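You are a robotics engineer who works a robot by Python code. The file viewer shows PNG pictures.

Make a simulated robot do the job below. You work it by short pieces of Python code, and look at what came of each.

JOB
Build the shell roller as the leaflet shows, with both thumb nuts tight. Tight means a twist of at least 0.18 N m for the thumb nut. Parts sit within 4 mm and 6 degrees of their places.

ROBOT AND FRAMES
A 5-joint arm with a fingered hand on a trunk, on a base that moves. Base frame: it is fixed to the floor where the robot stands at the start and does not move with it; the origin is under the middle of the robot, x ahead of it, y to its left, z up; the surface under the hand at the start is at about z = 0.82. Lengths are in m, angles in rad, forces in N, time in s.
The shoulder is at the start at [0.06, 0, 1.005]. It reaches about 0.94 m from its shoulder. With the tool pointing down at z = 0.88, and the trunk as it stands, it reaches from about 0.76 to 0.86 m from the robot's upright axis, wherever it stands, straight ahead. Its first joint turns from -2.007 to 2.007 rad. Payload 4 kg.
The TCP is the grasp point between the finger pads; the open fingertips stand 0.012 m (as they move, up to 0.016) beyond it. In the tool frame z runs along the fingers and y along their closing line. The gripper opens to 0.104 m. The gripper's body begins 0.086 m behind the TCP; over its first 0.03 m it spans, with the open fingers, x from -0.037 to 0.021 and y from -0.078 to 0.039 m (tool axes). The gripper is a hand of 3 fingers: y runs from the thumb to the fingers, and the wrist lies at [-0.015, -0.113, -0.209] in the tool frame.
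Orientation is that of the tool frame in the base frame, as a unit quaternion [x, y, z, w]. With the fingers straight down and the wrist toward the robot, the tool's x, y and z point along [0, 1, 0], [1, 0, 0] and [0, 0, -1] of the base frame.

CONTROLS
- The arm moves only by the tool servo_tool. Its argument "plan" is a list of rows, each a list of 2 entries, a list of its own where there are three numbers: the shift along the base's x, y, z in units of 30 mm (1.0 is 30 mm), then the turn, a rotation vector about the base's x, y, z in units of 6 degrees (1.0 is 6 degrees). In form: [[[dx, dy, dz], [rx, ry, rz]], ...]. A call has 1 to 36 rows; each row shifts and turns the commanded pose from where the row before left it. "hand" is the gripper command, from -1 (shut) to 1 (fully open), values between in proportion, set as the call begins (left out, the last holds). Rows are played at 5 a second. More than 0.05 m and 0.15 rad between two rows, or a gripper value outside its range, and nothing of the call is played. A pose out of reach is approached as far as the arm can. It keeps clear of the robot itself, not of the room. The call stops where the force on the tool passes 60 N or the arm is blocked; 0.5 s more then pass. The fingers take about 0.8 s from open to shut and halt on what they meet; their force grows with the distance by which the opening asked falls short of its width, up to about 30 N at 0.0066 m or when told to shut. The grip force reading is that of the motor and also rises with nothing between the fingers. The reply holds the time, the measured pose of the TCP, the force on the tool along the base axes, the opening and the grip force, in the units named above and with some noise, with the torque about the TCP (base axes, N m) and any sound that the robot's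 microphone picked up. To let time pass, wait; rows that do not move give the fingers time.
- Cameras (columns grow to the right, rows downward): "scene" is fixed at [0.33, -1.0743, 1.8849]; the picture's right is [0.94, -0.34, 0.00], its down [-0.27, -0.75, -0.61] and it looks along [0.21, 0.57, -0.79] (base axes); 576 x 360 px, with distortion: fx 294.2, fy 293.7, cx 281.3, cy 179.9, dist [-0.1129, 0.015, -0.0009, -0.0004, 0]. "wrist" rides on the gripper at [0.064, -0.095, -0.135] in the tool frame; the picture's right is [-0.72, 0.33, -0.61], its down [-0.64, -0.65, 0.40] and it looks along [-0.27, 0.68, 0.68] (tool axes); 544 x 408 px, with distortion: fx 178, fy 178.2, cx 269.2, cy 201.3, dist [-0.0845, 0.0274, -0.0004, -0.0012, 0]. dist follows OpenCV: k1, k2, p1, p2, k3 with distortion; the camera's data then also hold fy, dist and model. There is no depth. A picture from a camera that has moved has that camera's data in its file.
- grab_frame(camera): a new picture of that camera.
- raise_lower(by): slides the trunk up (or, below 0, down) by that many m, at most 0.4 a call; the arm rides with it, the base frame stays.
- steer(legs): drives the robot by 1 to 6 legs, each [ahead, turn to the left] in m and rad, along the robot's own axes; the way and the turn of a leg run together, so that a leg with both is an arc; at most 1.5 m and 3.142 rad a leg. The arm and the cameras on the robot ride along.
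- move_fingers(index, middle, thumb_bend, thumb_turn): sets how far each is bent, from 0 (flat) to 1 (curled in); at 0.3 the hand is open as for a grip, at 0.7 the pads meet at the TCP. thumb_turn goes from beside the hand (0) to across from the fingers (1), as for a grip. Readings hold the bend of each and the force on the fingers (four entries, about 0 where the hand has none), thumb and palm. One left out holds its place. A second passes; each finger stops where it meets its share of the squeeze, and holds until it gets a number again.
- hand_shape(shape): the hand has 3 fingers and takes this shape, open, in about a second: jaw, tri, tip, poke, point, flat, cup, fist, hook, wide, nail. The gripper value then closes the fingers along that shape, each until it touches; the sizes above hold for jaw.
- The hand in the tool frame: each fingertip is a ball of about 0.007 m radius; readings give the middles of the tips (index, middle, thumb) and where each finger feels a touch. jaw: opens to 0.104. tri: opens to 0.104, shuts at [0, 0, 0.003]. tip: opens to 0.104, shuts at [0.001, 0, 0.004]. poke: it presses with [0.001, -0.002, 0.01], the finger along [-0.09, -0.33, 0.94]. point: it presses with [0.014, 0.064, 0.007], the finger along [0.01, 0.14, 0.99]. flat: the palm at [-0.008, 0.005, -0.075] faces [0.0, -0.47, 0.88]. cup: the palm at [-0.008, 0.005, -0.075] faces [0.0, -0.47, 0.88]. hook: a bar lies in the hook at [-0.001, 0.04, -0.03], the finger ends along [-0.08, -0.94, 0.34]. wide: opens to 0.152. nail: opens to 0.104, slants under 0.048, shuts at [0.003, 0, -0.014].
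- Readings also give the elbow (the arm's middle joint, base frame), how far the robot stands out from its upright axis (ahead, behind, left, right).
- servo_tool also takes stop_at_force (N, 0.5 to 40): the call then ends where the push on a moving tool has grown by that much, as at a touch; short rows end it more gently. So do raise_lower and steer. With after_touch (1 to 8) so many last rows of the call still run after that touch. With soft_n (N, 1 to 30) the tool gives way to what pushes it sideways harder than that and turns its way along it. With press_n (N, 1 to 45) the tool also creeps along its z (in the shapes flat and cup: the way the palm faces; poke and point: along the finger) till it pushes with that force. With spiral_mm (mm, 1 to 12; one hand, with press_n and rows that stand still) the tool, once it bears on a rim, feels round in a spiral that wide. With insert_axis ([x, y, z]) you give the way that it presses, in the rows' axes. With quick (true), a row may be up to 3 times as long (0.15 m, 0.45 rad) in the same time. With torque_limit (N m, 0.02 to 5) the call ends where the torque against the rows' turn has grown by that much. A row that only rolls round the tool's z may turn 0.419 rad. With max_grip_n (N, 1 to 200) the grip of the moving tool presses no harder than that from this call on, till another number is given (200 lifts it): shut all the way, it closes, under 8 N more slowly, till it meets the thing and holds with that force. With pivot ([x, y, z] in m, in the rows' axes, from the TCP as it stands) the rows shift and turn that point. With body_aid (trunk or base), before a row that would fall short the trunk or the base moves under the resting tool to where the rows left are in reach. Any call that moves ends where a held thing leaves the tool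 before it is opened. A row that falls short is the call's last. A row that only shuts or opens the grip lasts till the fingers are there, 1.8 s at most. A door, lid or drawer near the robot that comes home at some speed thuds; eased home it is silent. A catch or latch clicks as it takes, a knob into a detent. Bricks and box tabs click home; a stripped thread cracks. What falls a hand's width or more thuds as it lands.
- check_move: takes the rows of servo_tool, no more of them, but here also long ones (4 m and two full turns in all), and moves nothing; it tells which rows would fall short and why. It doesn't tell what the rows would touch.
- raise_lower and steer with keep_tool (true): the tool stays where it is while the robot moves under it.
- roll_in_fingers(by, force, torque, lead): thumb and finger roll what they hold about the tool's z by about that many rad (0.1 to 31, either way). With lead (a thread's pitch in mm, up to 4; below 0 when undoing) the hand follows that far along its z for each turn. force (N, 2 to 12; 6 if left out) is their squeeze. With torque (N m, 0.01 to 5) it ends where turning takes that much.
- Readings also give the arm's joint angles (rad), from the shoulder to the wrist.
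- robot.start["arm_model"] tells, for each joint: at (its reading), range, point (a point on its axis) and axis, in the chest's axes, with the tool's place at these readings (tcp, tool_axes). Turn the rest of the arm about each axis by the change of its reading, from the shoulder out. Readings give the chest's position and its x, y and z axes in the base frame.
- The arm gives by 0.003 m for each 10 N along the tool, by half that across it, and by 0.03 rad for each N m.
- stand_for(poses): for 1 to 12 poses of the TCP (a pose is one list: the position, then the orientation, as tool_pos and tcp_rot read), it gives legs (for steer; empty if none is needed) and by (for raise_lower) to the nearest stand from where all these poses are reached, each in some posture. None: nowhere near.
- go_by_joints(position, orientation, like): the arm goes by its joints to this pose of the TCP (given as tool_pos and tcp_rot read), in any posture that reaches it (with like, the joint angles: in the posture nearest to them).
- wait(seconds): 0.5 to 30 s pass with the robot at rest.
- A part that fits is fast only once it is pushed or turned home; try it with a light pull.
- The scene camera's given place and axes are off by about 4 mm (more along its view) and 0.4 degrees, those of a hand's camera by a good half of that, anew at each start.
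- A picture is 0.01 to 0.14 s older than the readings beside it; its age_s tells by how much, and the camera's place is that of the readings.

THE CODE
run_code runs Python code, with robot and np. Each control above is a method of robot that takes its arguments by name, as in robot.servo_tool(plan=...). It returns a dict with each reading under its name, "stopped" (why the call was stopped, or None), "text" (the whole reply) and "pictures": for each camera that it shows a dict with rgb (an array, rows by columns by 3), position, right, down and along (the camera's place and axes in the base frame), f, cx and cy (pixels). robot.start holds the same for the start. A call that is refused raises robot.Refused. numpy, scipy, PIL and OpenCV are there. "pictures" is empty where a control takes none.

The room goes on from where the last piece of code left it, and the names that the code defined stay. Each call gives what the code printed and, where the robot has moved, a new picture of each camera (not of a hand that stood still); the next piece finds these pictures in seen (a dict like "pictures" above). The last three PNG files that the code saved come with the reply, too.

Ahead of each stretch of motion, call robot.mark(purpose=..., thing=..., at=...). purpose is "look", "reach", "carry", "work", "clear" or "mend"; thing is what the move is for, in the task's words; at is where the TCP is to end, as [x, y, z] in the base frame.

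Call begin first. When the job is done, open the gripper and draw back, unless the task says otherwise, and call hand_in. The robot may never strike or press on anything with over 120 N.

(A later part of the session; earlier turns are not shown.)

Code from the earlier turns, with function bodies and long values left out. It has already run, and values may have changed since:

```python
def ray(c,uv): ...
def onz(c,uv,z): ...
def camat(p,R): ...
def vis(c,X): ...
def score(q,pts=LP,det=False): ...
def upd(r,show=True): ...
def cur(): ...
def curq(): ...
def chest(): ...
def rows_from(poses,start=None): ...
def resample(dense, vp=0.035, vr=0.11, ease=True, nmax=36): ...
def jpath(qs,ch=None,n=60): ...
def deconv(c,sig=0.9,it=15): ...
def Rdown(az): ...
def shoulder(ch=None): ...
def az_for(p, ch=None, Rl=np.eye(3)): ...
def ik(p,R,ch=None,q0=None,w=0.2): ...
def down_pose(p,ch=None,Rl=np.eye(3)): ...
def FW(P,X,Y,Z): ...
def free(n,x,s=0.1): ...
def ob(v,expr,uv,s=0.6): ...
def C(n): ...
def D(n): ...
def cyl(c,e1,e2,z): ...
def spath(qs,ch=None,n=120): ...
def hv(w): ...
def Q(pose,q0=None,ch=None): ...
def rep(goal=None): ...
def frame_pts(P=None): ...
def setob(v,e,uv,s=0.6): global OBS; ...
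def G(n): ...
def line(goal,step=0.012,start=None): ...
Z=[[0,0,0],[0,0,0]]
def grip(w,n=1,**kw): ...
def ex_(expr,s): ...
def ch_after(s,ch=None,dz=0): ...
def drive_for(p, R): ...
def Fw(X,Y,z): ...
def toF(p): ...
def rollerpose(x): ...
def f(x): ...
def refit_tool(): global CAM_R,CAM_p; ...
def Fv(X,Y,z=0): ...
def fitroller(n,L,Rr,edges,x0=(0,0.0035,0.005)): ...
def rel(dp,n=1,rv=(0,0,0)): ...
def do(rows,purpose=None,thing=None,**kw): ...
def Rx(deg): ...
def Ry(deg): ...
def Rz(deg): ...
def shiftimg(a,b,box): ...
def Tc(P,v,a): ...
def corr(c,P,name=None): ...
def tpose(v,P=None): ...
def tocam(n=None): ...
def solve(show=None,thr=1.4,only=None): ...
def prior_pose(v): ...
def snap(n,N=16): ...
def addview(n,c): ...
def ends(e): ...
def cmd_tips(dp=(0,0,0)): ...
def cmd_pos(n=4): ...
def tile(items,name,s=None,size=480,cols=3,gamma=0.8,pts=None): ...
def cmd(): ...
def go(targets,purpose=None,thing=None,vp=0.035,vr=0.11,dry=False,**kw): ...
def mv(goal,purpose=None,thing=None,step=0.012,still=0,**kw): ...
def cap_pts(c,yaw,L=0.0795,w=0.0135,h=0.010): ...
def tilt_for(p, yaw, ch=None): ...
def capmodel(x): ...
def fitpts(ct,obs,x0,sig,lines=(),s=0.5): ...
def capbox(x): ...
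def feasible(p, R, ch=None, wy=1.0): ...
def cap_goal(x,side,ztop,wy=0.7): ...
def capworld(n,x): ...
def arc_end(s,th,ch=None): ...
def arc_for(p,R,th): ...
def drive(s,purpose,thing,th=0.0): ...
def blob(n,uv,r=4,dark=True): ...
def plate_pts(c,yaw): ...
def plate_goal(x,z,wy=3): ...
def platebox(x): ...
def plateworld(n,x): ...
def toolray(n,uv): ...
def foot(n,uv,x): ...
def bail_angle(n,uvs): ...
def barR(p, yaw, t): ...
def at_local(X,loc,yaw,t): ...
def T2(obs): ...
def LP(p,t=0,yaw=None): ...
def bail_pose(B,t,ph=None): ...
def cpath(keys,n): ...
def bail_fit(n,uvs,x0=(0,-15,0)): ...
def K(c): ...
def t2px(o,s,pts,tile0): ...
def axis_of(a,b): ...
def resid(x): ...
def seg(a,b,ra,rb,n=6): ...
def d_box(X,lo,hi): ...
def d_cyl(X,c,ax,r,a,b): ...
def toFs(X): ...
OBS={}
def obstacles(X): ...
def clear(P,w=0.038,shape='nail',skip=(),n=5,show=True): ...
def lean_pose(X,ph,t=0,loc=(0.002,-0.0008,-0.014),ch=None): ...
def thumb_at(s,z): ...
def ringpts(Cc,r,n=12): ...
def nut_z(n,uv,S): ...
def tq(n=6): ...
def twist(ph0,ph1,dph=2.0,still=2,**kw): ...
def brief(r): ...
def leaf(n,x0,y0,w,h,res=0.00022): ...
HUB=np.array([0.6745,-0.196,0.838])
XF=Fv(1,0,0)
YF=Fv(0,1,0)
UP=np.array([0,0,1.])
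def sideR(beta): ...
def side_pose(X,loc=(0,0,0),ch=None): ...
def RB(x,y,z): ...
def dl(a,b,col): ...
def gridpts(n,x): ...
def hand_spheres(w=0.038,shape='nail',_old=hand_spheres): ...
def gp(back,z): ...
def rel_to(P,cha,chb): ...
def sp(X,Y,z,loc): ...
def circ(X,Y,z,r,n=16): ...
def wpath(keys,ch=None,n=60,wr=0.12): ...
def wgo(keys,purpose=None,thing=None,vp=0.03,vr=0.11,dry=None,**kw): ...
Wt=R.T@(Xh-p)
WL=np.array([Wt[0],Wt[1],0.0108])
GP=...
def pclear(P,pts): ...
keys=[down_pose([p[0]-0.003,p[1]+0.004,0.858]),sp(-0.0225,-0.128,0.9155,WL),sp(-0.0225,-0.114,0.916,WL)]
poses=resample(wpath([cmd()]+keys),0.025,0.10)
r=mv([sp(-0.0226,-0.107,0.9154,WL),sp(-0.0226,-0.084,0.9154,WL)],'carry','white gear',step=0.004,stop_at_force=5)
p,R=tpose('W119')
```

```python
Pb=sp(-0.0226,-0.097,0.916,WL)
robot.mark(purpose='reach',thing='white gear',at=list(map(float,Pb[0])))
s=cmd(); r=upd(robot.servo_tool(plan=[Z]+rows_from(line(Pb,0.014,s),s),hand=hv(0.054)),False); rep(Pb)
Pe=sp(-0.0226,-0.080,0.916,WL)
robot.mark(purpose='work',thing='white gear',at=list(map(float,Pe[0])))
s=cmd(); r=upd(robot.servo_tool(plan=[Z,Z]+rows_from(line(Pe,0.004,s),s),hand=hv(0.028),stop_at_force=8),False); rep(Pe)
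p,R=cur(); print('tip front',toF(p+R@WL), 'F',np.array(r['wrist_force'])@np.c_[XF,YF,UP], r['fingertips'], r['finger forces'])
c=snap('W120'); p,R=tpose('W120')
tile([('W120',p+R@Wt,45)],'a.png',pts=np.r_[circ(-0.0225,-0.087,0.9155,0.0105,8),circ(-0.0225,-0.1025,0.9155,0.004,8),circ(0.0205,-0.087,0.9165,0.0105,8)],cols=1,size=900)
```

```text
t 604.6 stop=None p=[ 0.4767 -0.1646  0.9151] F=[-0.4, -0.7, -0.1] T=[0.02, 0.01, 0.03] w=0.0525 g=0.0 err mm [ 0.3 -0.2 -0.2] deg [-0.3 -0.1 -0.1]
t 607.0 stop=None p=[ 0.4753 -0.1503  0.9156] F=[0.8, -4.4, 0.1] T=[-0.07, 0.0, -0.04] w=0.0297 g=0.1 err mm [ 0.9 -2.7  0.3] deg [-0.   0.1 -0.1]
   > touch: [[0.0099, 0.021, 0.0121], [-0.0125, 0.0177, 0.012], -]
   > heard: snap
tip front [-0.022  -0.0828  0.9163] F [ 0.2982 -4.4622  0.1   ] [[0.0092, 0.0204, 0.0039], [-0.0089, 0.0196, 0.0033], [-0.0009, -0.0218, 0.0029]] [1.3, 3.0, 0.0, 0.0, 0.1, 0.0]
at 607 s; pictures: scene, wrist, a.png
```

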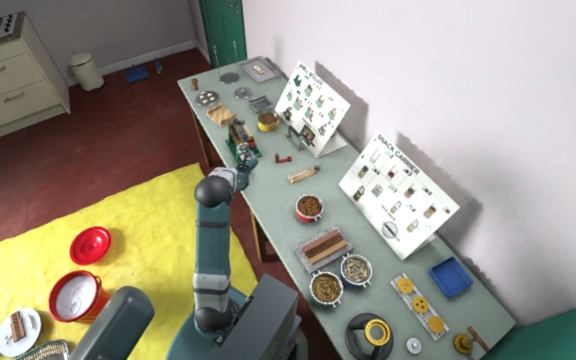

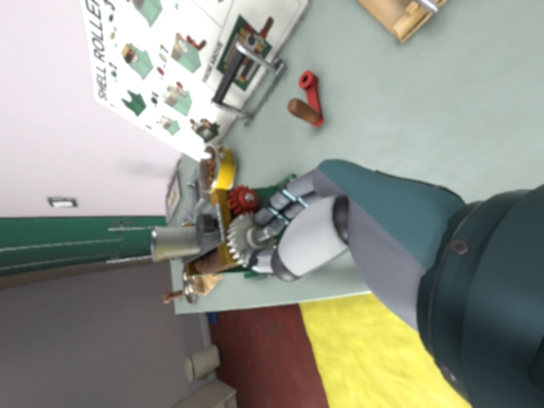

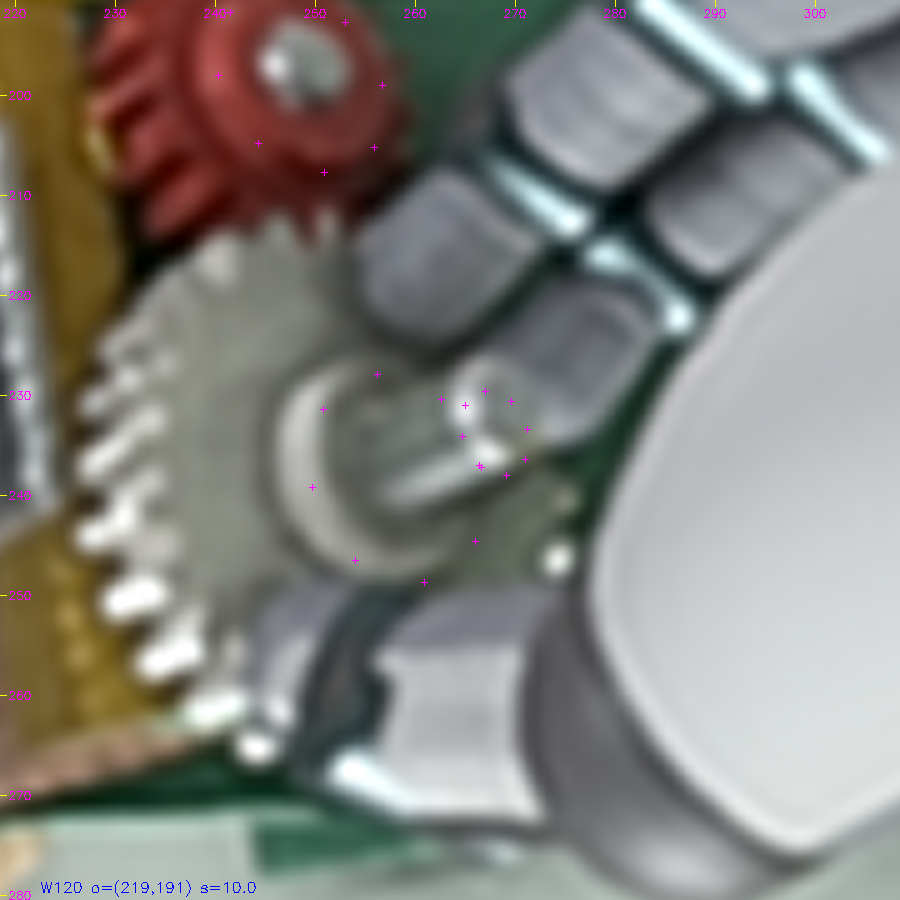

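```python
Xc=np.array([0.648,-0.195,0.845])
pts=np.array([HUB,[0.615,-0.192,0.885],[0.615,-0.192,0.828]])
tile([('W113',Xc,36),('W114',Xc,36),('W115',Xc,36),('W118',Xc,36),('W119',Xc,36),('W120',Xc,36)],'a.png',pts=pts,gamma=0.8)
```

```text
at 607 s; pictures: a.png
```

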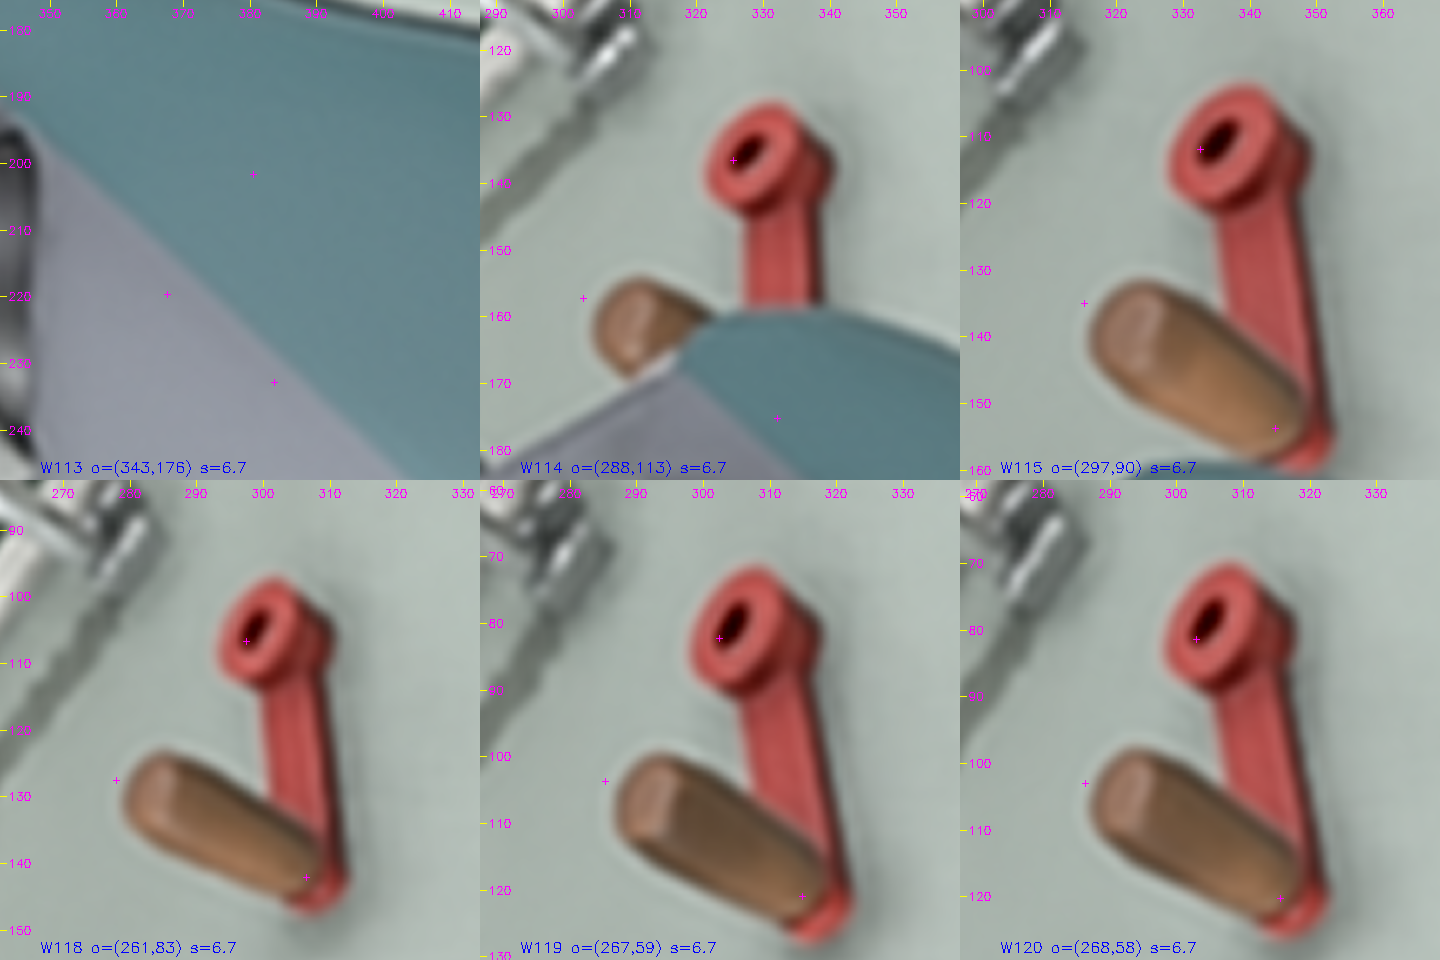

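```python
def tp(x,y,o,t0,sc=480/72): return ((x-t0[0])/sc+o[0]-0.5,(y-t0[1])/sc+o[1]-0.5)
hub=[('W114',tp(750,154,(288,113),(480,0))),('W115',tp(1220,143,(297,90),(960,0))),('W118',tp(256,631,(261,83),(0,480))),('W119',tp(735,625,(267,59),(480,480))),('W120',tp(1210,622,(268,58),(960,480)))]
X,res=T2(hub); print(X,res)
for n,uv in hub: print(n,np.array(onz(C(n),uv,0.837)).reshape(-1)[:3].round(4))
han=[('W114',tp(620,318,(288,113),(480,0))),('W115',tp(1122,323,(297,90),(960,0))),('W118',tp(148,790,(261,83),(0,480))),('W119',tp(642,795,(267,59),(480,480))),('W120',tp(1118,790,(268,58),(960,480)))]
X2,res=T2(han); print(X2,res)
for n,uv in han: print(n,np.array(onz(C(n),uv,0.877)).reshape(-1)[:3].round(4))
P=down_pose([0.676,-0.2,0.835]); print(ik(*P)); print(P[1]); print(ik(*down_pose([0.676,-0.2,0.90])))
```

```text
[ 0.6688 -0.2023  0.8428] [[-0.3, -0.1], [0.2, -0.7], [0.1, 0.3], [-0.1, -0.1], [0.3, 0.6]]
W114 [ 0.6745 -0.1994  0.837 ]
W115 [ 0.6738 -0.1995  0.837 ]
W118 [ 0.6762 -0.1985  0.837 ]
W119 [ 0.6752 -0.1997  0.837 ]
W120 [ 0.6766 -0.1995  0.837 ]
[ 0.6119 -0.1953  0.8803] [[-0.4, -0.5], [0.2, -0.5], [-0.1, 0.3], [-0.1, -0.2], [0.5, 0.8]]
W114 [ 0.6141 -0.1932  0.877 ]
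W115 [ 0.6144 -0.193   0.877 ]
W118 [ 0.6159 -0.1926  0.877 ]
W119 [ 0.615  -0.1932  0.877 ]
W120 [ 0.6169 -0.1928  0.877 ]
(array([ 1.341 ,  1.0454,  0.9079,  0.5425, -0.0001]), np.float64(6.706004308950199e-07), np.float64(2.220118995073888e-05))
[[-0.7892  0.6141  0.    ]
 [ 0.6141  0.7892  0.    ]
 [ 0.      0.     -1.    ]]
(array([ 1.341 ,  0.9798,  0.8448,  0.6712, -0.0001]), np.float64(7.586923065888788e-07), np.float64(2.510434663033864e-05))
at 607 s; pictures: none, as the robot has not moved
```

```python
HUB=np.array([0.675,-0.1993,0.837])
OBS['crankh']=((0.615,-0.193,0),(0,0,1),0.0095,0.82,0.879); OBS['crankhub']=((0.675,-0.1993,0),(0,0,1),0.0105,0.82,0.837)
OBS['wg']=(Fw(-0.0225,0,0.9165),YF,0.027,-0.0825,-0.073); OBS['whub']=(Fw(-0.0225,0,0.9165),YF,0.0105,-0.0875,-0.073)
Rc_=down_pose(HUB)[1]; ph=HUB+Rc_@np.array([0,0.0012,0])
keys=[sp(-0.021,-0.122,0.918,WL),down_pose([0.665,-0.201,0.90]),down_pose([ph[0],ph[1],0.868])]
poses=resample(wpath([cmd()]+keys),0.03,0.11)
for P in poses: print(P[0].round(3), clear(P,0.04,'tri',n=2,show=False)[:3])
clear(down_pose([ph[0],ph[1],0.835]),0.036,'tri',n=10)
print(robot.check_move(plan=rows_from(poses,cmd()))['text'][:300])
```

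```text
[ 0.475 -0.16   0.916] [(9.5, 'index', 'rhub'), (9.7, 'middle', 'wg'), (10.0, 'index', 'wg')]
[ 0.478 -0.183  0.917] [(22.8, 'index', 'shaft'), (23.0, 'middle', 'shaft'), (24.8, 'thumb', 'shaft')]
[ 0.486 -0.191  0.917] [(27.6, 'thumb', 'shaft'), (32.9, 'middle', 'shaft'), (33.4, 'index', 'shaft')]
[ 0.494 -0.193  0.917] [(26.3, 'thumb', 'shaft'), (39.5, 'index', 'rhub'), (39.5, 'index', 'shaft')]
[ 0.502 -0.194  0.917] [(26.4, 'thumb', 'shaft'), (41.1, 'index', 'rhub'), (41.2, 'index', 'shaft')]
[ 0.511 -0.194  0.916] [(27.9, 'thumb', 'shaft'), (42.6, 'index', 'rhub'), (43.0, 'thumb', 'whub')]
[ 0.519 -0.195  0.916] [(30.7, 'thumb', 'shaft'), (44.2, 'middle', 'crankh'), (45.0, 'index', 'rhub')]
[ 0.528 -0.196  0.915] [(34.9, 'thumb', 'shaft'), (39.2, 'middle', 'crankh'), (46.0, 'index', 'crankh')]
[ 0.537 -0.196  0.915] [(35.0, 'middle', 'crankh'), (40.6, 'thumb', 'shaft'), (44.0, 'index', 'crankh')]
[ 0.546 -0.197  0.914] [(30.7, 'middle', 'crankh'), (41.6, 'index', 'crankh'), (47.4, 'thumb', 'shaft')]
[ 0.554 -0.197  0.914] [(26.5, 'middle', 'crankh'), (38.8, 'index', 'crankh'), (55.0, 'thumb', 'rhub')]
[ 0.563 -0.198  0.913] [(21.8, 'middle', 'crankh'), (35.2, 'index', 'crankh'), (57.9, 'thumb', 'rhub')]
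[ 0.572 -0.198  0.913] [(18.5, 'middle', 'crankh'), (32.0, 'index', 'crankh'), (61.4, 'thumb', 'crankh')]
[ 0.581 -0.199  0.912] [(18.1, 'middle', 'crankh'), (29.7, 'index', 'crankh'), (52.7, 'thumb', 'crankh')]
[ 0.59  -0.199  0.911] [(18.5, 'middle', 'crankh'), (28.3, 'index', 'crankh'), (44.4, 'thumb', 'crankh')]
[ 0.6   -0.199  0.911] [(18.8, 'middle', 'crankh'), (27.2, 'index', 'crankh'), (36.6, 'thumb', 'crankh')]
[ 0.609 -0.2    0.91 ] [(21.0, 'middle', 'crankh'), (26.8, 'index', 'crankh'), (29.9, 'thumb', 'crankh')]
[ 0.618 -0.2    0.909] [(24.7, 'thumb', 'crankh'), (25.5, 'middle', 'crankh'), (27.4, 'index', 'crankh')]
[ 0.628 -0.2    0.908] [(21.7, 'thumb', 'crankh'), (29.5, 'index', 'crankh'), (31.6, 'middle', 'crankh')]
[ 0.638 -0.201  0.906] [(21.5, 'thumb', 'crankh'), (33.1, 'index', 'crankh'), (38.8, 'middle', 'crankh')]
[ 0.649 -0.201  0.905] [(24.5, 'thumb', 'crankh'), (38.3, 'index', 'crankh'), (47.1, 'middle', 'crankh')]
[ 0.664 -0.201  0.901] [(32.0, 'thumb', 'crankh'), (37.9, 'middle', 'bailR'), (47.1, 'index', 'crankh')]
[ 0.674 -0.2    0.881] [(21.8, 'middle', 'bailR'), (31.1, 'middle', 'bailbar'), (32.8, 'index', 'bailR')]
[ 0.676 -0.198  0.868] [(19.4, 'middle', 'bailR'), (24.9, 'thumb', 'crankhub'), (25.8, 'index', 'crankhub')]
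[(2.0, 'index', 'table'), (2.0, 'middle', 'table'), (3.0, 'thumb', 'table'), (6.3, 'thumb', 'crankhub'), (9.7, 'index', 'crankhub'), (9.9, 'middle', 'crankhub'), (19.9, 'middle', 'bailR'), (25.0, 'palm', 'bailR'), (28.4, 'thumb', 'crankh'), (31.0, 'index', 'bailR')]
every row is in reach
fingertips at the last pose, as now bent (base frame): [[0.681, -0.177, 0.864], [0.695, -0.189, 0.864], [0.662, -0.216, 0.865]]
at 607 s; pictures: scene, wrist
```

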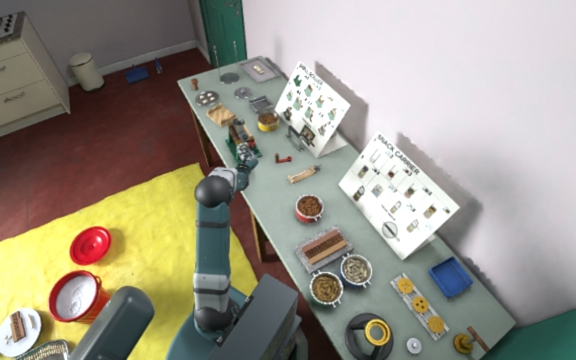

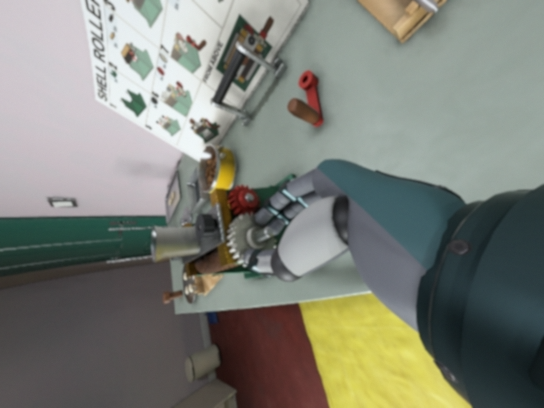

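```python
print(OBS['bailR'],OBS['bailL'],OBS['bailbar'])
def axpts(k,n=5):
    c_,ax,r_,a,b=OBS[k]; return np.array([np.array(c_)+np.array(ax)*t for t in np.linspace(a,b,n)])
pts=np.r_[axpts('bailR'),axpts('bailL'),axpts('bailbar')]
tile([('W120',np.array([0.745,-0.11,0.86]),55),('W115',np.array([0.745,-0.11,0.86]),55)],'a.png',pts=pts,cols=2,size=700)
```

```text
((0.752, -0.15, 0), (0, 0, 1), 0.016, 0.82, 0.905) ((0.733, -0.048, 0), (0, 0, 1), 0.016, 0.82, 0.905) ((0.7425, -0.099, 0.896), (-0.184, 0.983, 0), 0.009, -0.05, 0.05)
at 607 s; pictures: a.png
```

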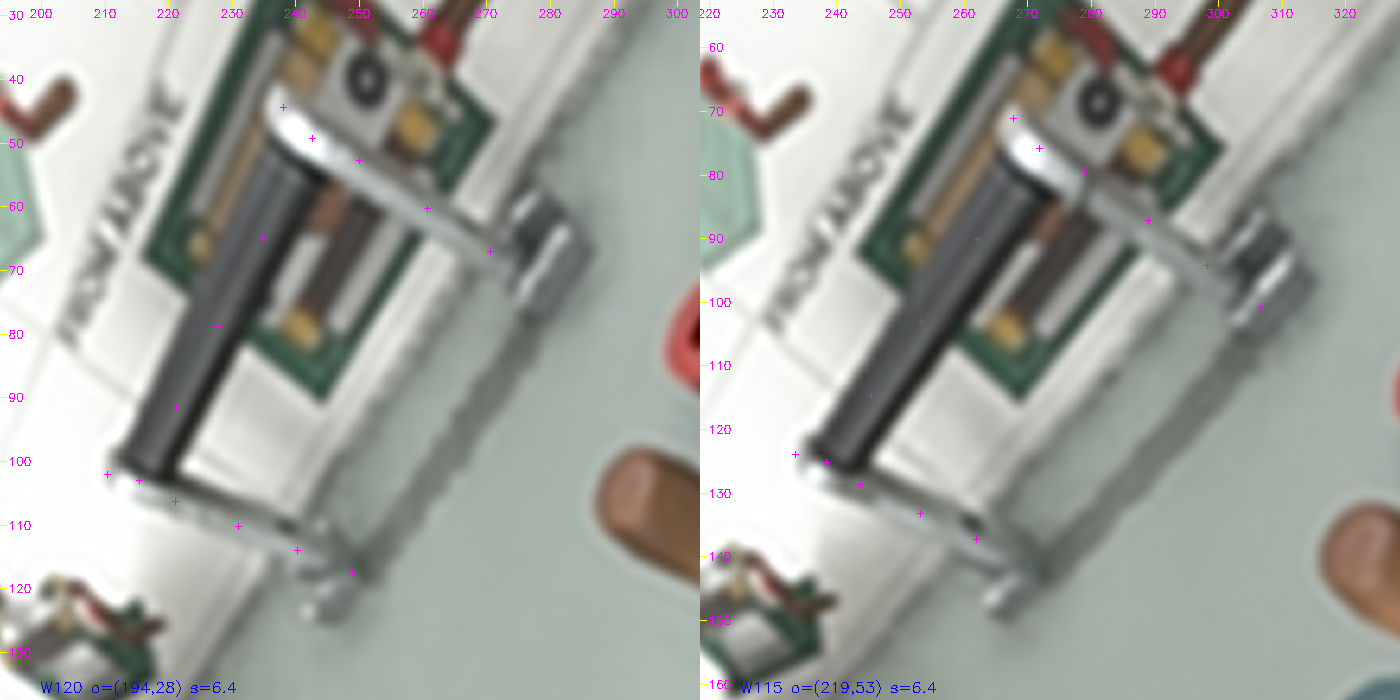

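```python
r=wgo(keys,'reach','crank',hand=hv(0.036))
c=snap('W121'); print(r['fingertips'])
ringh=np.array([HUB+[0.0105*np.cos(a),0.0105*np.sin(a),0] for a in np.linspace(0,2*np.pi,12,endpoint=False)]+[HUB])
tile([('W121',HUB,50)],'a.png',pts=np.r_[ringh,[[0.615,-0.193,0.877]]],cols=1,size=800)
```

```text
t 612.3 stop=None p=[ 0.6772 -0.1982  0.8668] F=[-0.1, 0.2, -0.5] T=[-0.03, 0.0, 0.01] w=0.0381 g=0.1 err mm [ 1.5  0.2 -1.2] deg [-0.5  0.5 -0.1]
[[0.0093, 0.025, 0.004], [-0.0093, 0.0247, 0.0041], [0.0002, -0.0268, 0.0034]]
at 612 s; pictures: scene, wrist, a.png
```

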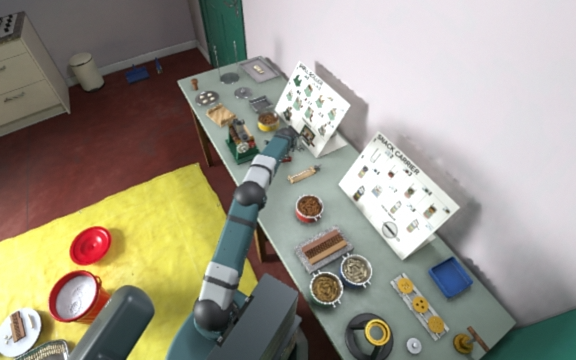

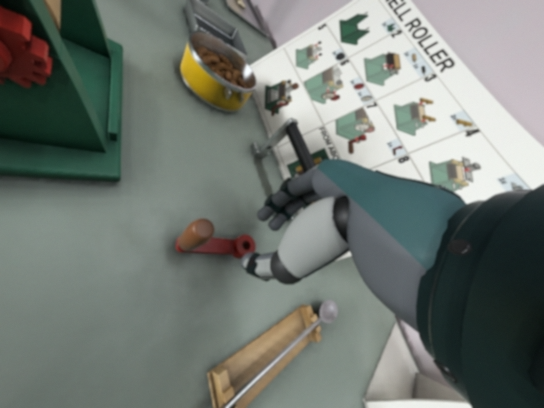

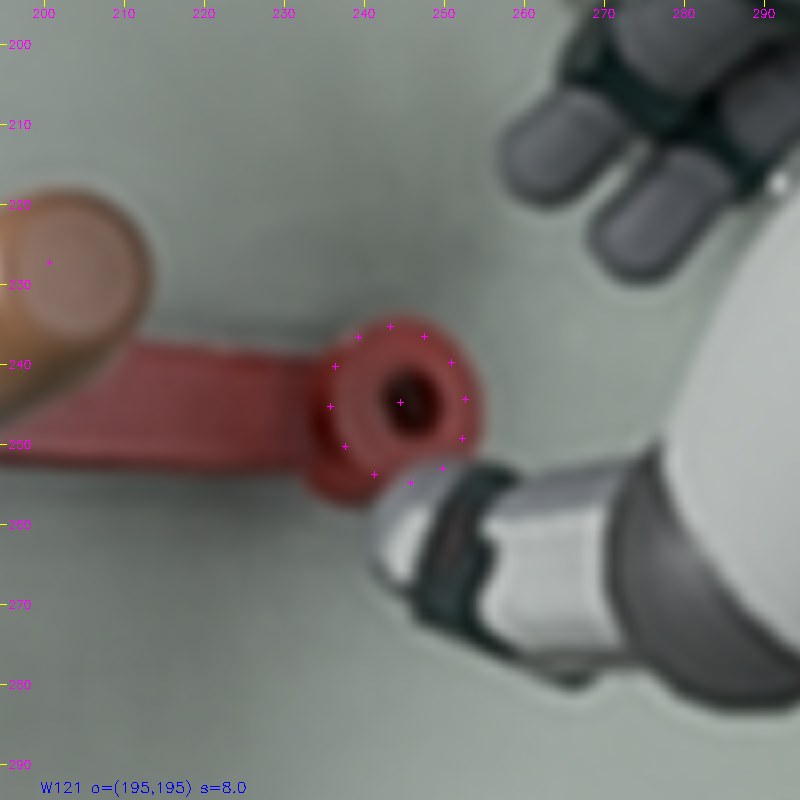

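```python
Xh=np.array(onz(C('W121'),(245.8,244.7),0.837)).reshape(-1)[:3]; print(Xh, T2(hub+[('W121',(245.8,244.7))]))
ph=Xh+Rc_@np.array([0,0.001,0])-np.array([0.0007,0,0]); 
r=mv(down_pose([ph[0],ph[1],0.8358]),'reach','crank',step=0.011)
r=grip(0.010,n=1,max_grip_n=9)
print(r.get('touch'))
c=snap('W122'); p,R=cur()
tile([('W122',HUB,50)],'a.png',pts=np.r_[ringh+(Xh-HUB),[[0.615,-0.193,0.877]]],cols=1,size=800)
```

```text
[ 0.6766 -0.1992  0.837 ] (array([ 0.6763, -0.199 ,  0.8363]), [[-0.1, -0.5], [-0.4, -0.8], [0.5, 0.0], [-0.2, 0.1], [0.1, 0.7], [-0.6, -0.0]])
t 613.3 stop=None p=[ 0.6783 -0.1974  0.8349] F=[-0.5, -0.2, -0.3] T=[-0.01, 0.01, 0.01] w=0.0381 g=0.0 err mm [ 1.8  1.  -0.9] deg [ 0.2 -0.1 -0.1]
t 614.5 stop=None p=[ 0.6782 -0.1974  0.8345] F=[-0.8, 0.0, -0.2] T=[-0.03, -0.03, 0.0] w=0.0195 g=9.2
   > mean force: [-0.01, 0.04, 0.38]
   > touch: [[0.007, 0.0112, 0.004], [-0.0051, 0.0114, 0.0038], [0.0008, -0.012, 0.0027]]
[[0.0076, 0.0162, 0.0033], [-0.0089, 0.0147, 0.0036], [-0.0001, -0.0185, 0.0018]] [3.7, 3.8, 0.1, 0.0, 6.5, 0.0]
[[0.007, 0.0112, 0.004], [-0.0051, 0.0114, 0.0038], [0.0008, -0.012, 0.0027]]
at 614 s; pictures: scene, wrist, a.png
```

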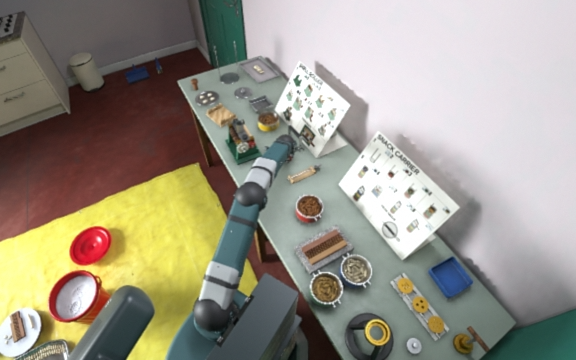

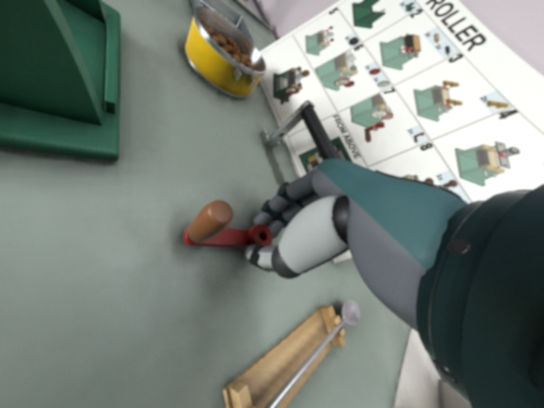

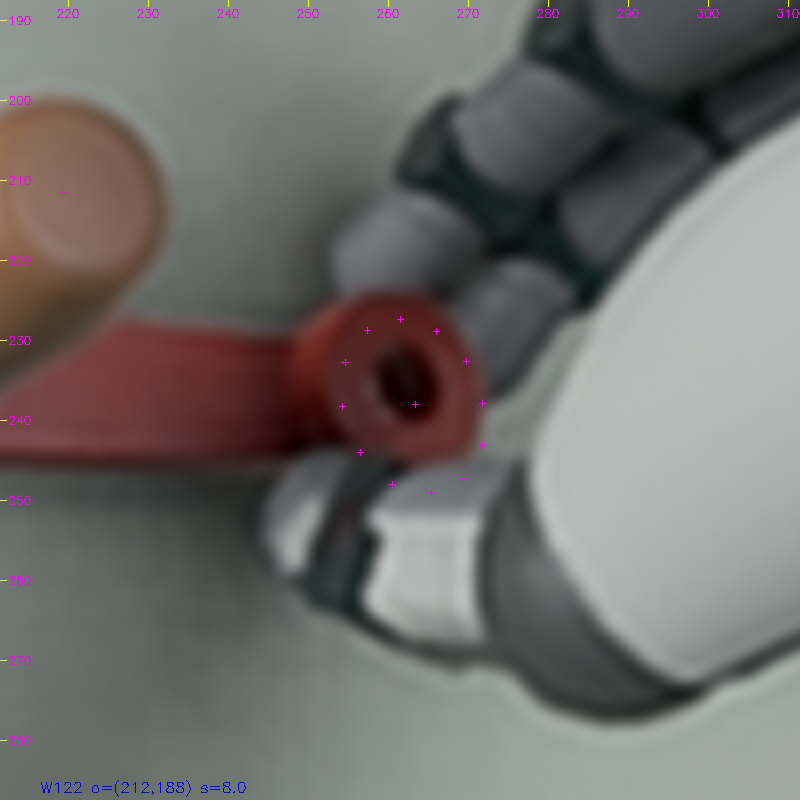

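```python
c=C('W122'); p,R=tpose('W122')
Xh=np.array(onz(c,(262.3,235.3),0.8368)).reshape(-1)[:3]; Ct=R.T@(Xh-p); print(Xh,Ct)
Xk=np.array(onz(c,(222.0,211.5),0.877)).reshape(-1)[:3]; Kt=R.T@(Xk-p); print(Xk,Kt)
CL=np.array([Ct[0],Ct[1],Ct[2]+0.015])
OBS.pop('crankh',None); OBS.pop('crankhub',None)
dk=np.r_[Kt[:2]-Ct[:2],0]; dk/=np.linalg.norm(dk); nk=np.cross([0,0,1],dk)
CP=np.array([CL+dk*a+nk*b for a in (-0.011,0,0.02,0.04,0.06,0.069) for b in (-0.009,0.009)]+[CL+dk*a+nk*b-[0,0,0.055] for a in (0.051,0.069) for b in (-0.009,0.009)])
p,R=cur()
keys=[down_pose([p[0]-0.004,p[1]-0.001,0.862]),sp(-0.020,-0.135,0.9155,CL),sp(-0.0226,-0.114,0.9155,CL)]
poses=resample(wpath([cmd()]+keys),0.022,0.10)
for P in poses: print(P[0].round(3), clear(P,0.02,'tri',n=2,show=False)[:1],pclear(P,CP))
P=poses[-1]; print('handle dir in F',(P[1]@dk)@np.c_[XF,YF,UP])
```

```text
[ 0.676  -0.1964  0.8368] [ 0.0016 -0.0004 -0.0021]
[ 0.6166 -0.1927  0.877 ] [ 0.0508 -0.0337 -0.0424]
[ 0.676 -0.198  0.845] [(11.7, 'index', 'table')] [(9.8, 'table'), (60.7, 'bailR')]
[ 0.674 -0.198  0.862] [(23.4, 'middle', 'bailR')] [(26.8, 'table'), (62.4, 'bailR')]
[ 0.664 -0.199  0.872] [(31.8, 'middle', 'bailR')] [(36.2, 'table'), (64.7, 'base')]
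[ 0.655 -0.199  0.876] [(40.2, 'middle', 'bailR')] [(40.1, 'table'), (62.0, 'base')]
[ 0.646 -0.199  0.88 ] [(46.5, 'middle', 'table')] [(43.0, 'table'), (61.7, 'base')]
[ 0.637 -0.2    0.883] [(49.1, 'middle', 'table')] [(45.4, 'table'), (56.6, 'wall')]
[ 0.627 -0.2    0.886] [(51.4, 'middle', 'table')] [(47.2, 'rgear'), (47.6, 'table')]
[ 0.618 -0.2    0.888] [(53.3, 'middle', 'table')] [(38.8, 'rgear'), (41.6, 'rhub')]
[ 0.609 -0.2    0.891] [(55.0, 'middle', 'table')] [(31.9, 'rgear'), (33.6, 'rhub')]
[ 0.6   -0.201  0.893] [(56.5, 'middle', 'table')] [(27.1, 'rgear'), (27.2, 'rhub')]
[ 0.591 -0.201  0.895] [(57.8, 'middle', 'table')] [(23.1, 'rhub'), (24.5, 'rgear')]
[ 0.582 -0.201  0.897] [(59.0, 'middle', 'table')] [(21.4, 'rhub'), (23.5, 'rgear')]
[ 0.573 -0.202  0.899] [(60.0, 'middle', 'table')] [(22.3, 'rhub'), (23.7, 'rgear')]
[ 0.564 -0.202  0.901] [(60.9, 'middle', 'table')] [(25.4, 'rgear'), (25.6, 'rhub')]
[ 0.555 -0.202  0.903] [(58.8, 'thumb', 'rhub')] [(28.9, 'rgear'), (30.0, 'rhub')]
[ 0.546 -0.202  0.904] [(56.8, 'thumb', 'rhub')] [(33.8, 'rgear'), (34.2, 'rhub')]
[ 0.537 -0.203  0.906] [(51.2, 'thumb', 'shaft')] [(37.6, 'rhub'), (38.0, 'wg')]
[ 0.528 -0.203  0.907] [(45.3, 'thumb', 'shaft')] [(36.4, 'shaft'), (40.3, 'rhub')]
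[ 0.519 -0.203  0.909] [(40.6, 'thumb', 'shaft')] [(36.2, 'shaft'), (43.8, 'rhub')]
[ 0.51  -0.203  0.91 ] [(37.4, 'thumb', 'shaft')] [(33.8, 'shaft'), (45.8, 'rhub')]
[ 0.501 -0.204  0.912] [(36.0, 'thumb', 'shaft')] [(32.9, 'shaft'), (47.0, 'whub')]
[ 0.493 -0.204  0.913] [(35.5, 'thumb', 'shaft')] [(33.0, 'shaft'), (47.4, 'whub')]
[ 0.484 -0.204  0.914] [(36.1, 'thumb', 'shaft')] [(32.2, 'shaft'), (47.6, 'whub')]
[ 0.479 -0.193  0.914] [(25.4, 'index', 'shaft')] [(21.0, 'shaft'), (36.1, 'whub')]
[ 0.478 -0.183  0.914] [(17.2, 'index', 'shaft')] [(11.8, 'shaft'), (26.5, 'whub')]
handle dir in F [ 0.0584 -0.      0.9983]
at 614 s; pictures: scene, wrist
```

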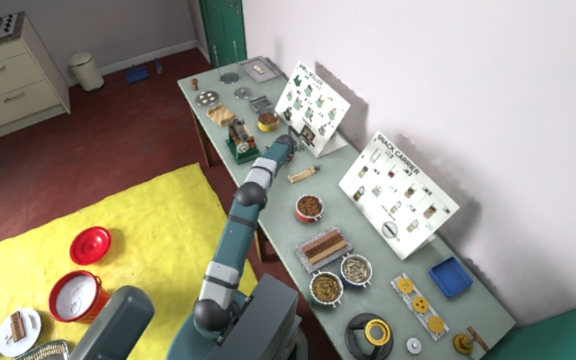

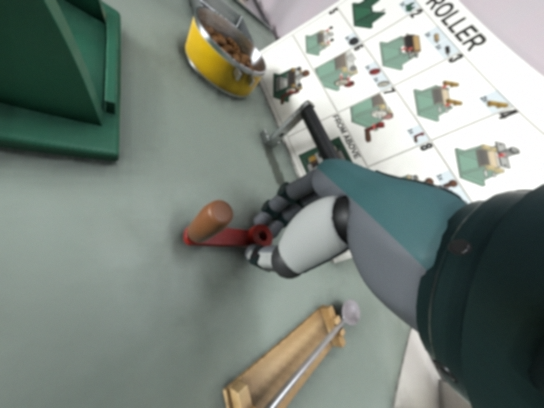

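```python
keys=[down_pose([p[0]-0.004,p[1]-0.003,0.862]),sp(-0.020,-0.137,0.9155,CL),sp(-0.0226,-0.114,0.9155,CL)]
r=wgo(keys,'carry','crank',vp=0.02,vr=0.10)
print(r['fingertips'],r['finger forces'])
c=snap('W123'); p,R=tpose('W123'); print('crank inner',toF(p+R@CL))
tile([('W123',p+R@Ct+[0,0,0.02],60)],'a.png',pts=np.r_[[p+R@Ct,p+R@Kt],circ(-0.0225,-0.1025,0.9155,0.004,8),circ(0.0205,-0.087,0.9165,0.004,8),circ(-0.0225,-0.0825,0.916,0.027,24)],cols=1,size=960)
```

```text
t 619.9 stop=None p=[ 0.4785 -0.1832  0.9142] F=[-0.2, -0.1, -0.3] T=[-0.01, 0.01, 0.03] w=0.0188 g=9.4 err mm [0.6 0.3 0.2] deg [-0.2  0.1  0. ]
   > touch: [[0.0065, 0.0111, 0.0044], [-0.0045, 0.0115, 0.0043], [0.0003, -0.0121, 0.0024]]
[[0.0076, 0.0162, 0.0033], [-0.0083, 0.0149, 0.0043], [-0.0001, -0.0185, 0.0018]] [4.0, 3.7, 0.1, 0.1, 6.6, 0.1]
crank inner [-0.0221 -0.1141  0.916 ]
at 620 s; pictures: scene, wrist, a.png
```

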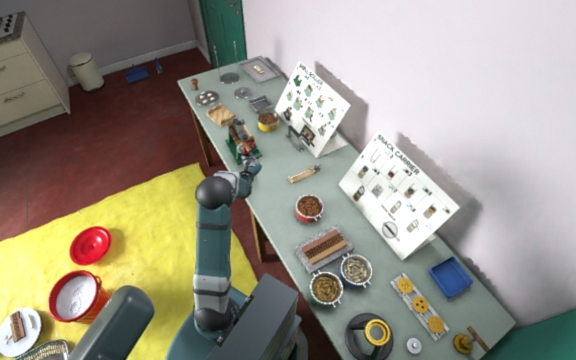

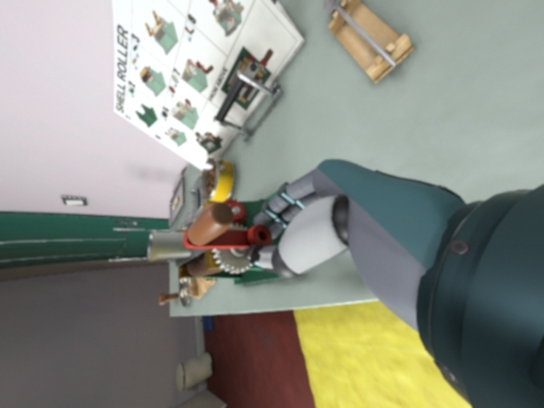

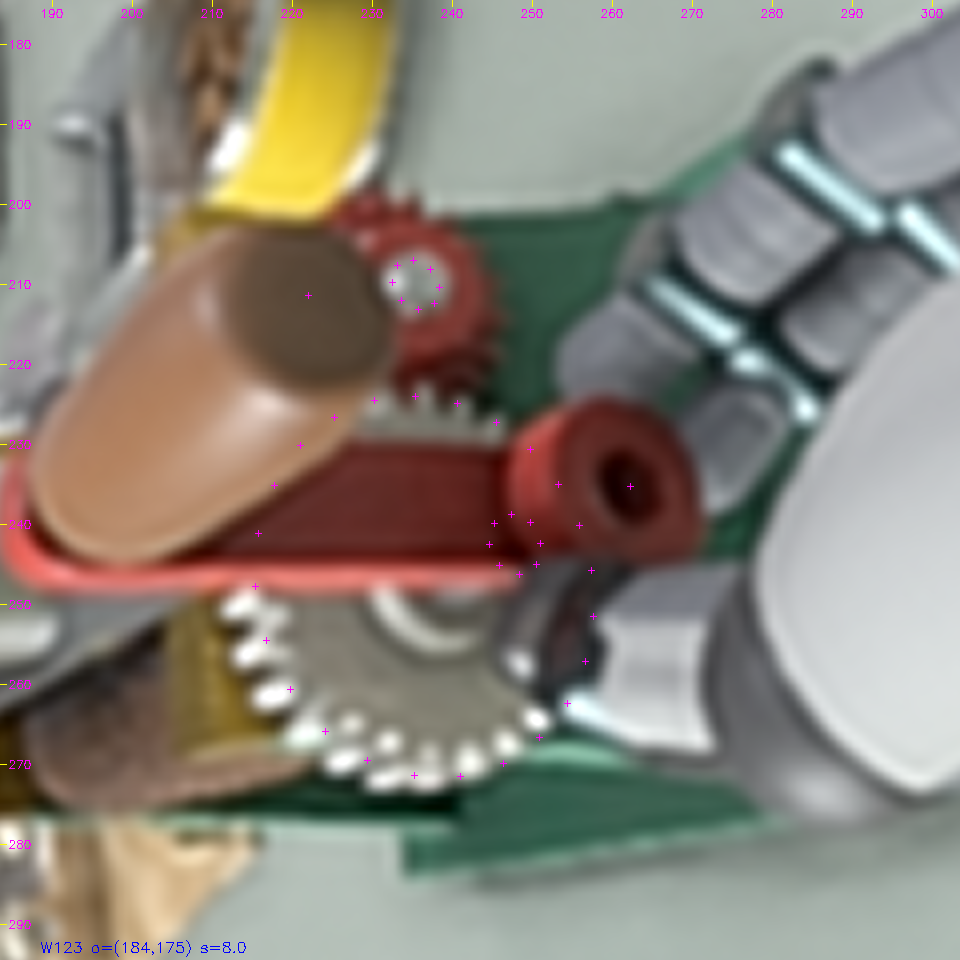

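```python
r=mv([sp(-0.0226,-0.107,0.9157,CL),sp(-0.0226,-0.0855,0.9157,CL)],'carry','crank',step=0.004,stop_at_force=6)
p,R=cur(); print('crank inner face',toF(p+R@CL), 'F',np.array(r['wrist_force'])@np.c_[XF,YF,UP], r['fingertips'], r['finger forces'])
c=snap('W124'); p,R=tpose('W124')
tile([('W124',p+R@Ct+[0,0,0.02],60)],'a.png',pts=np.r_[[p+R@Ct,p+R@Kt],circ(-0.0225,-0.1025,0.9155,0.004,8),circ(0.0205,-0.087,0.9165,0.004,8),circ(-0.0225,-0.0825,0.916,0.027,24)],cols=1,size=960)
```

```text
t 622.3 stop=stopped in row 8: the force on the tool changed by as much as was asked; the commanded pose now lies on the row's line, as far along as the tool got p=[ 0.4748 -0.1588  0.9142] F=[0.3, -3.9, -1.7] T=[-0.02, 0.01, -0.08] w=0.0191 g=9.3 err mm [ 0.2 -3.6 -0. ] deg [-0.2 -0.3  0. ]
   > touch: [[0.0069, 0.0112, 0.0041], [-0.0052, 0.0103, 0.0033], [0.0005, -0.0115, 0.0014]]
   > heard: snap
   > stopped in row 8: the force on the tool changed by as much as was asked; the commanded pose now lies on the row's line, as far along as the tool got
crank inner face [-0.0228 -0.0891  0.9156] F [-0.1421 -3.9089 -1.7   ] [[0.0076, 0.0162, 0.0033], [-0.0091, 0.0141, 0.0035], [-0.0001, -0.0185, 0.0018]] [4.3, 4.6, 0.0, 0.0, 6.6, 0.0]
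at 622 s; pictures: scene, wrist, a.png
```

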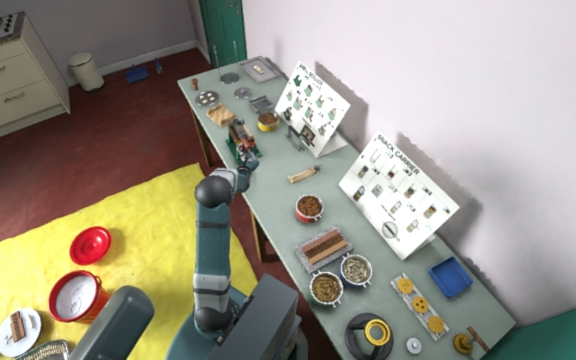

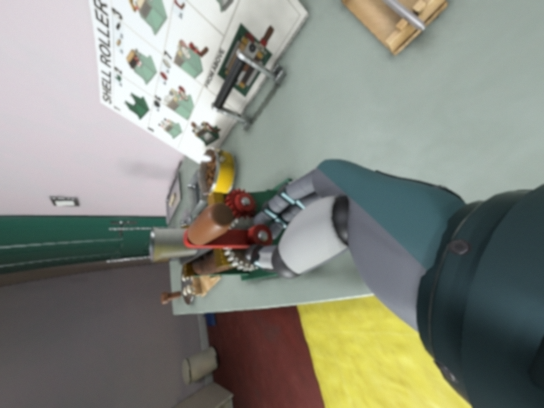

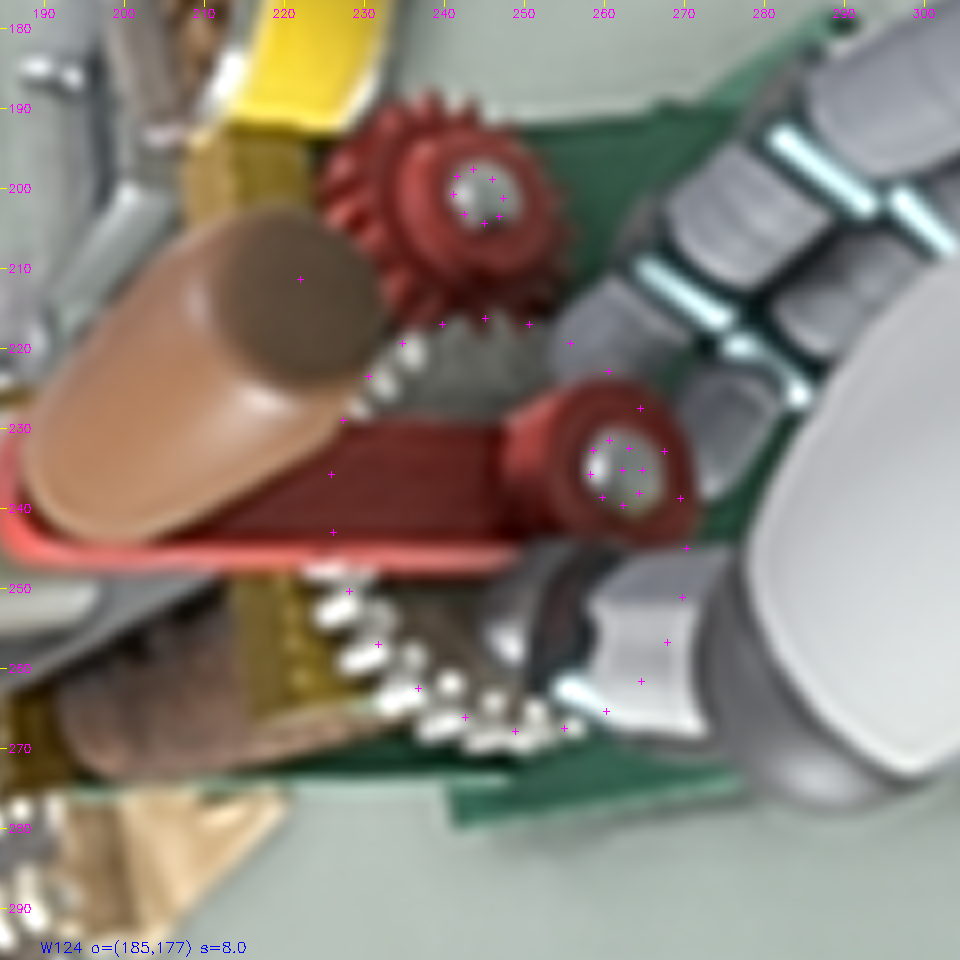

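```python
Pb=sp(-0.0226,-0.152,0.917,CL)
robot.mark(purpose='clear',thing='crank',at=list(map(float,Pb[0])))
s=cmd(); r=upd(robot.servo_tool(plan=[Z]+rows_from(line(Pb,0.016,s),s),hand=hv(0.032)),False); rep(Pb)
c=snap('W125'); p,R=tpose('W125')
tile([('W125',Fw(-0.0225,-0.11,0.917),80)],'a.png',cols=1,size=960)
```

```text
t 624.5 stop=None p=[ 0.4819 -0.2241  0.9147] F=[-0.4, 0.4, -0.3] T=[0.03, -0.02, 0.04] w=0.0331 g=0.1 err mm [-0.5 -2.9 -0.7] deg [ 0.2 -0.1  0.1]
at 624 s; pictures: scene, wrist, a.png
```

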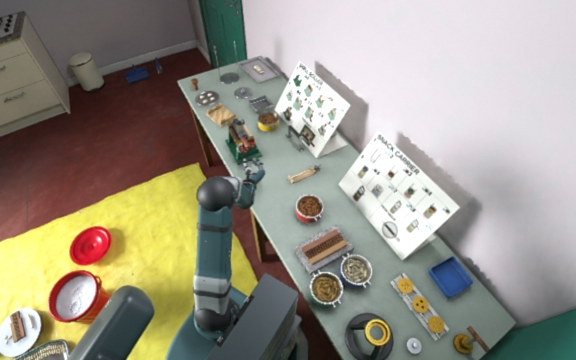

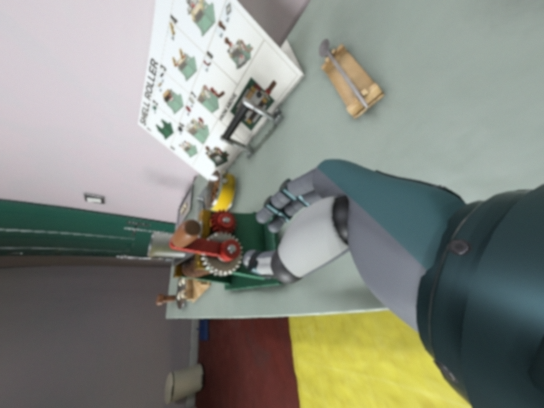

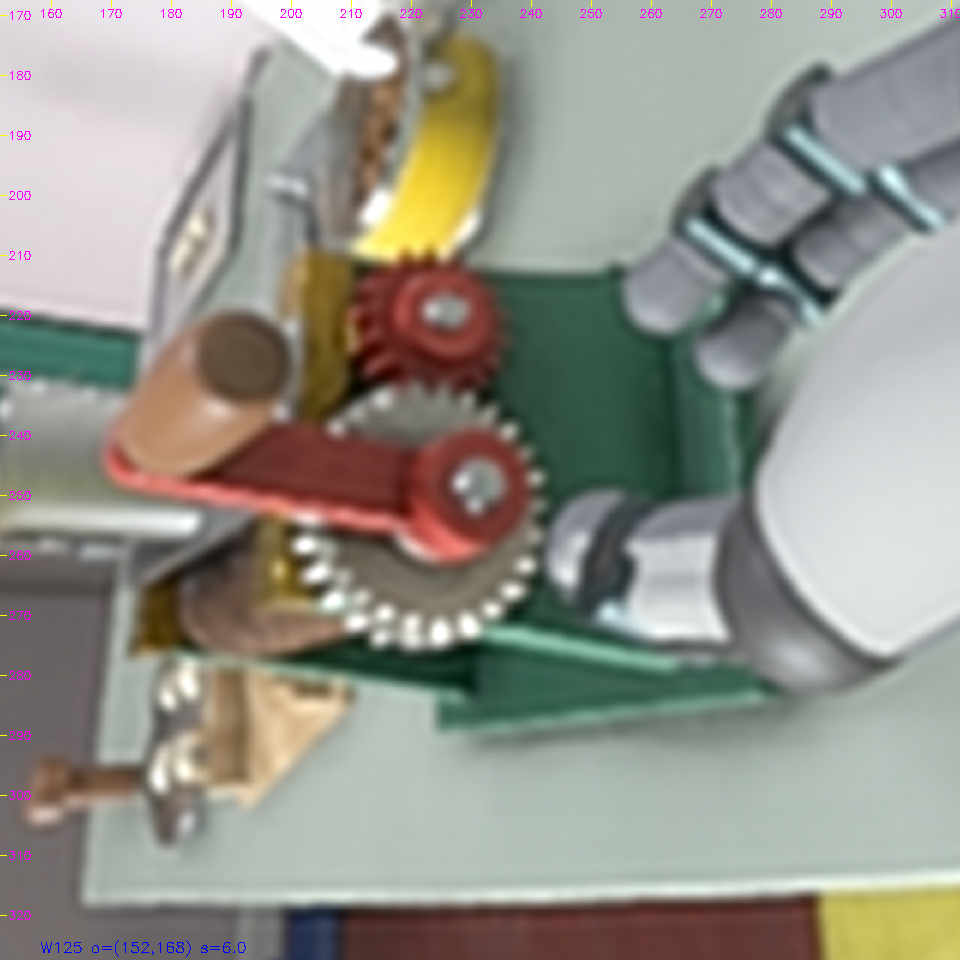

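```python
r=upd(robot.wait(seconds=1.0),False); rep()
c=snap('W126',8)
def crank_angle(n,uv):
    c=C(n); d=np.array(ray(c,uv)).reshape(-1,3)[0]; o=toF(c['position']); dF=d@np.c_[XF,YF,UP]; t=(-0.1435-o[1])/dF[1]; X=o+t*dF
    return X,np.degrees(np.arctan2(X[0]+0.0225,X[2]-0.916)),np.hypot(X[0]+0.0225,X[2]-0.916)
print(crank_angle('W125',(192.3,226.5)),crank_angle('W124',(221.8,212.5)))
tile([('W126',Fw(-0.0225,-0.11,0.917),80)],'a.png',cols=1,size=960)
```

```text
t 625.5 stop=None p=[ 0.4813 -0.2226  0.9151] F=[0.1, 0.6, 0.4] T=[-0.02, -0.04, 0.0] w=0.0331 g=0.1
   > mean force: [0.11, 0.12, -0.26]
(array([-0.0154, -0.1435,  0.9743]), np.float64(6.967747288473456), np.float64(0.05869340517500131)) (array([-0.016 , -0.1435,  0.9749]), np.float64(6.3154639610066985), np.float64(0.059271067614541845))
at 625 s; pictures: scene, wrist, a.png
```

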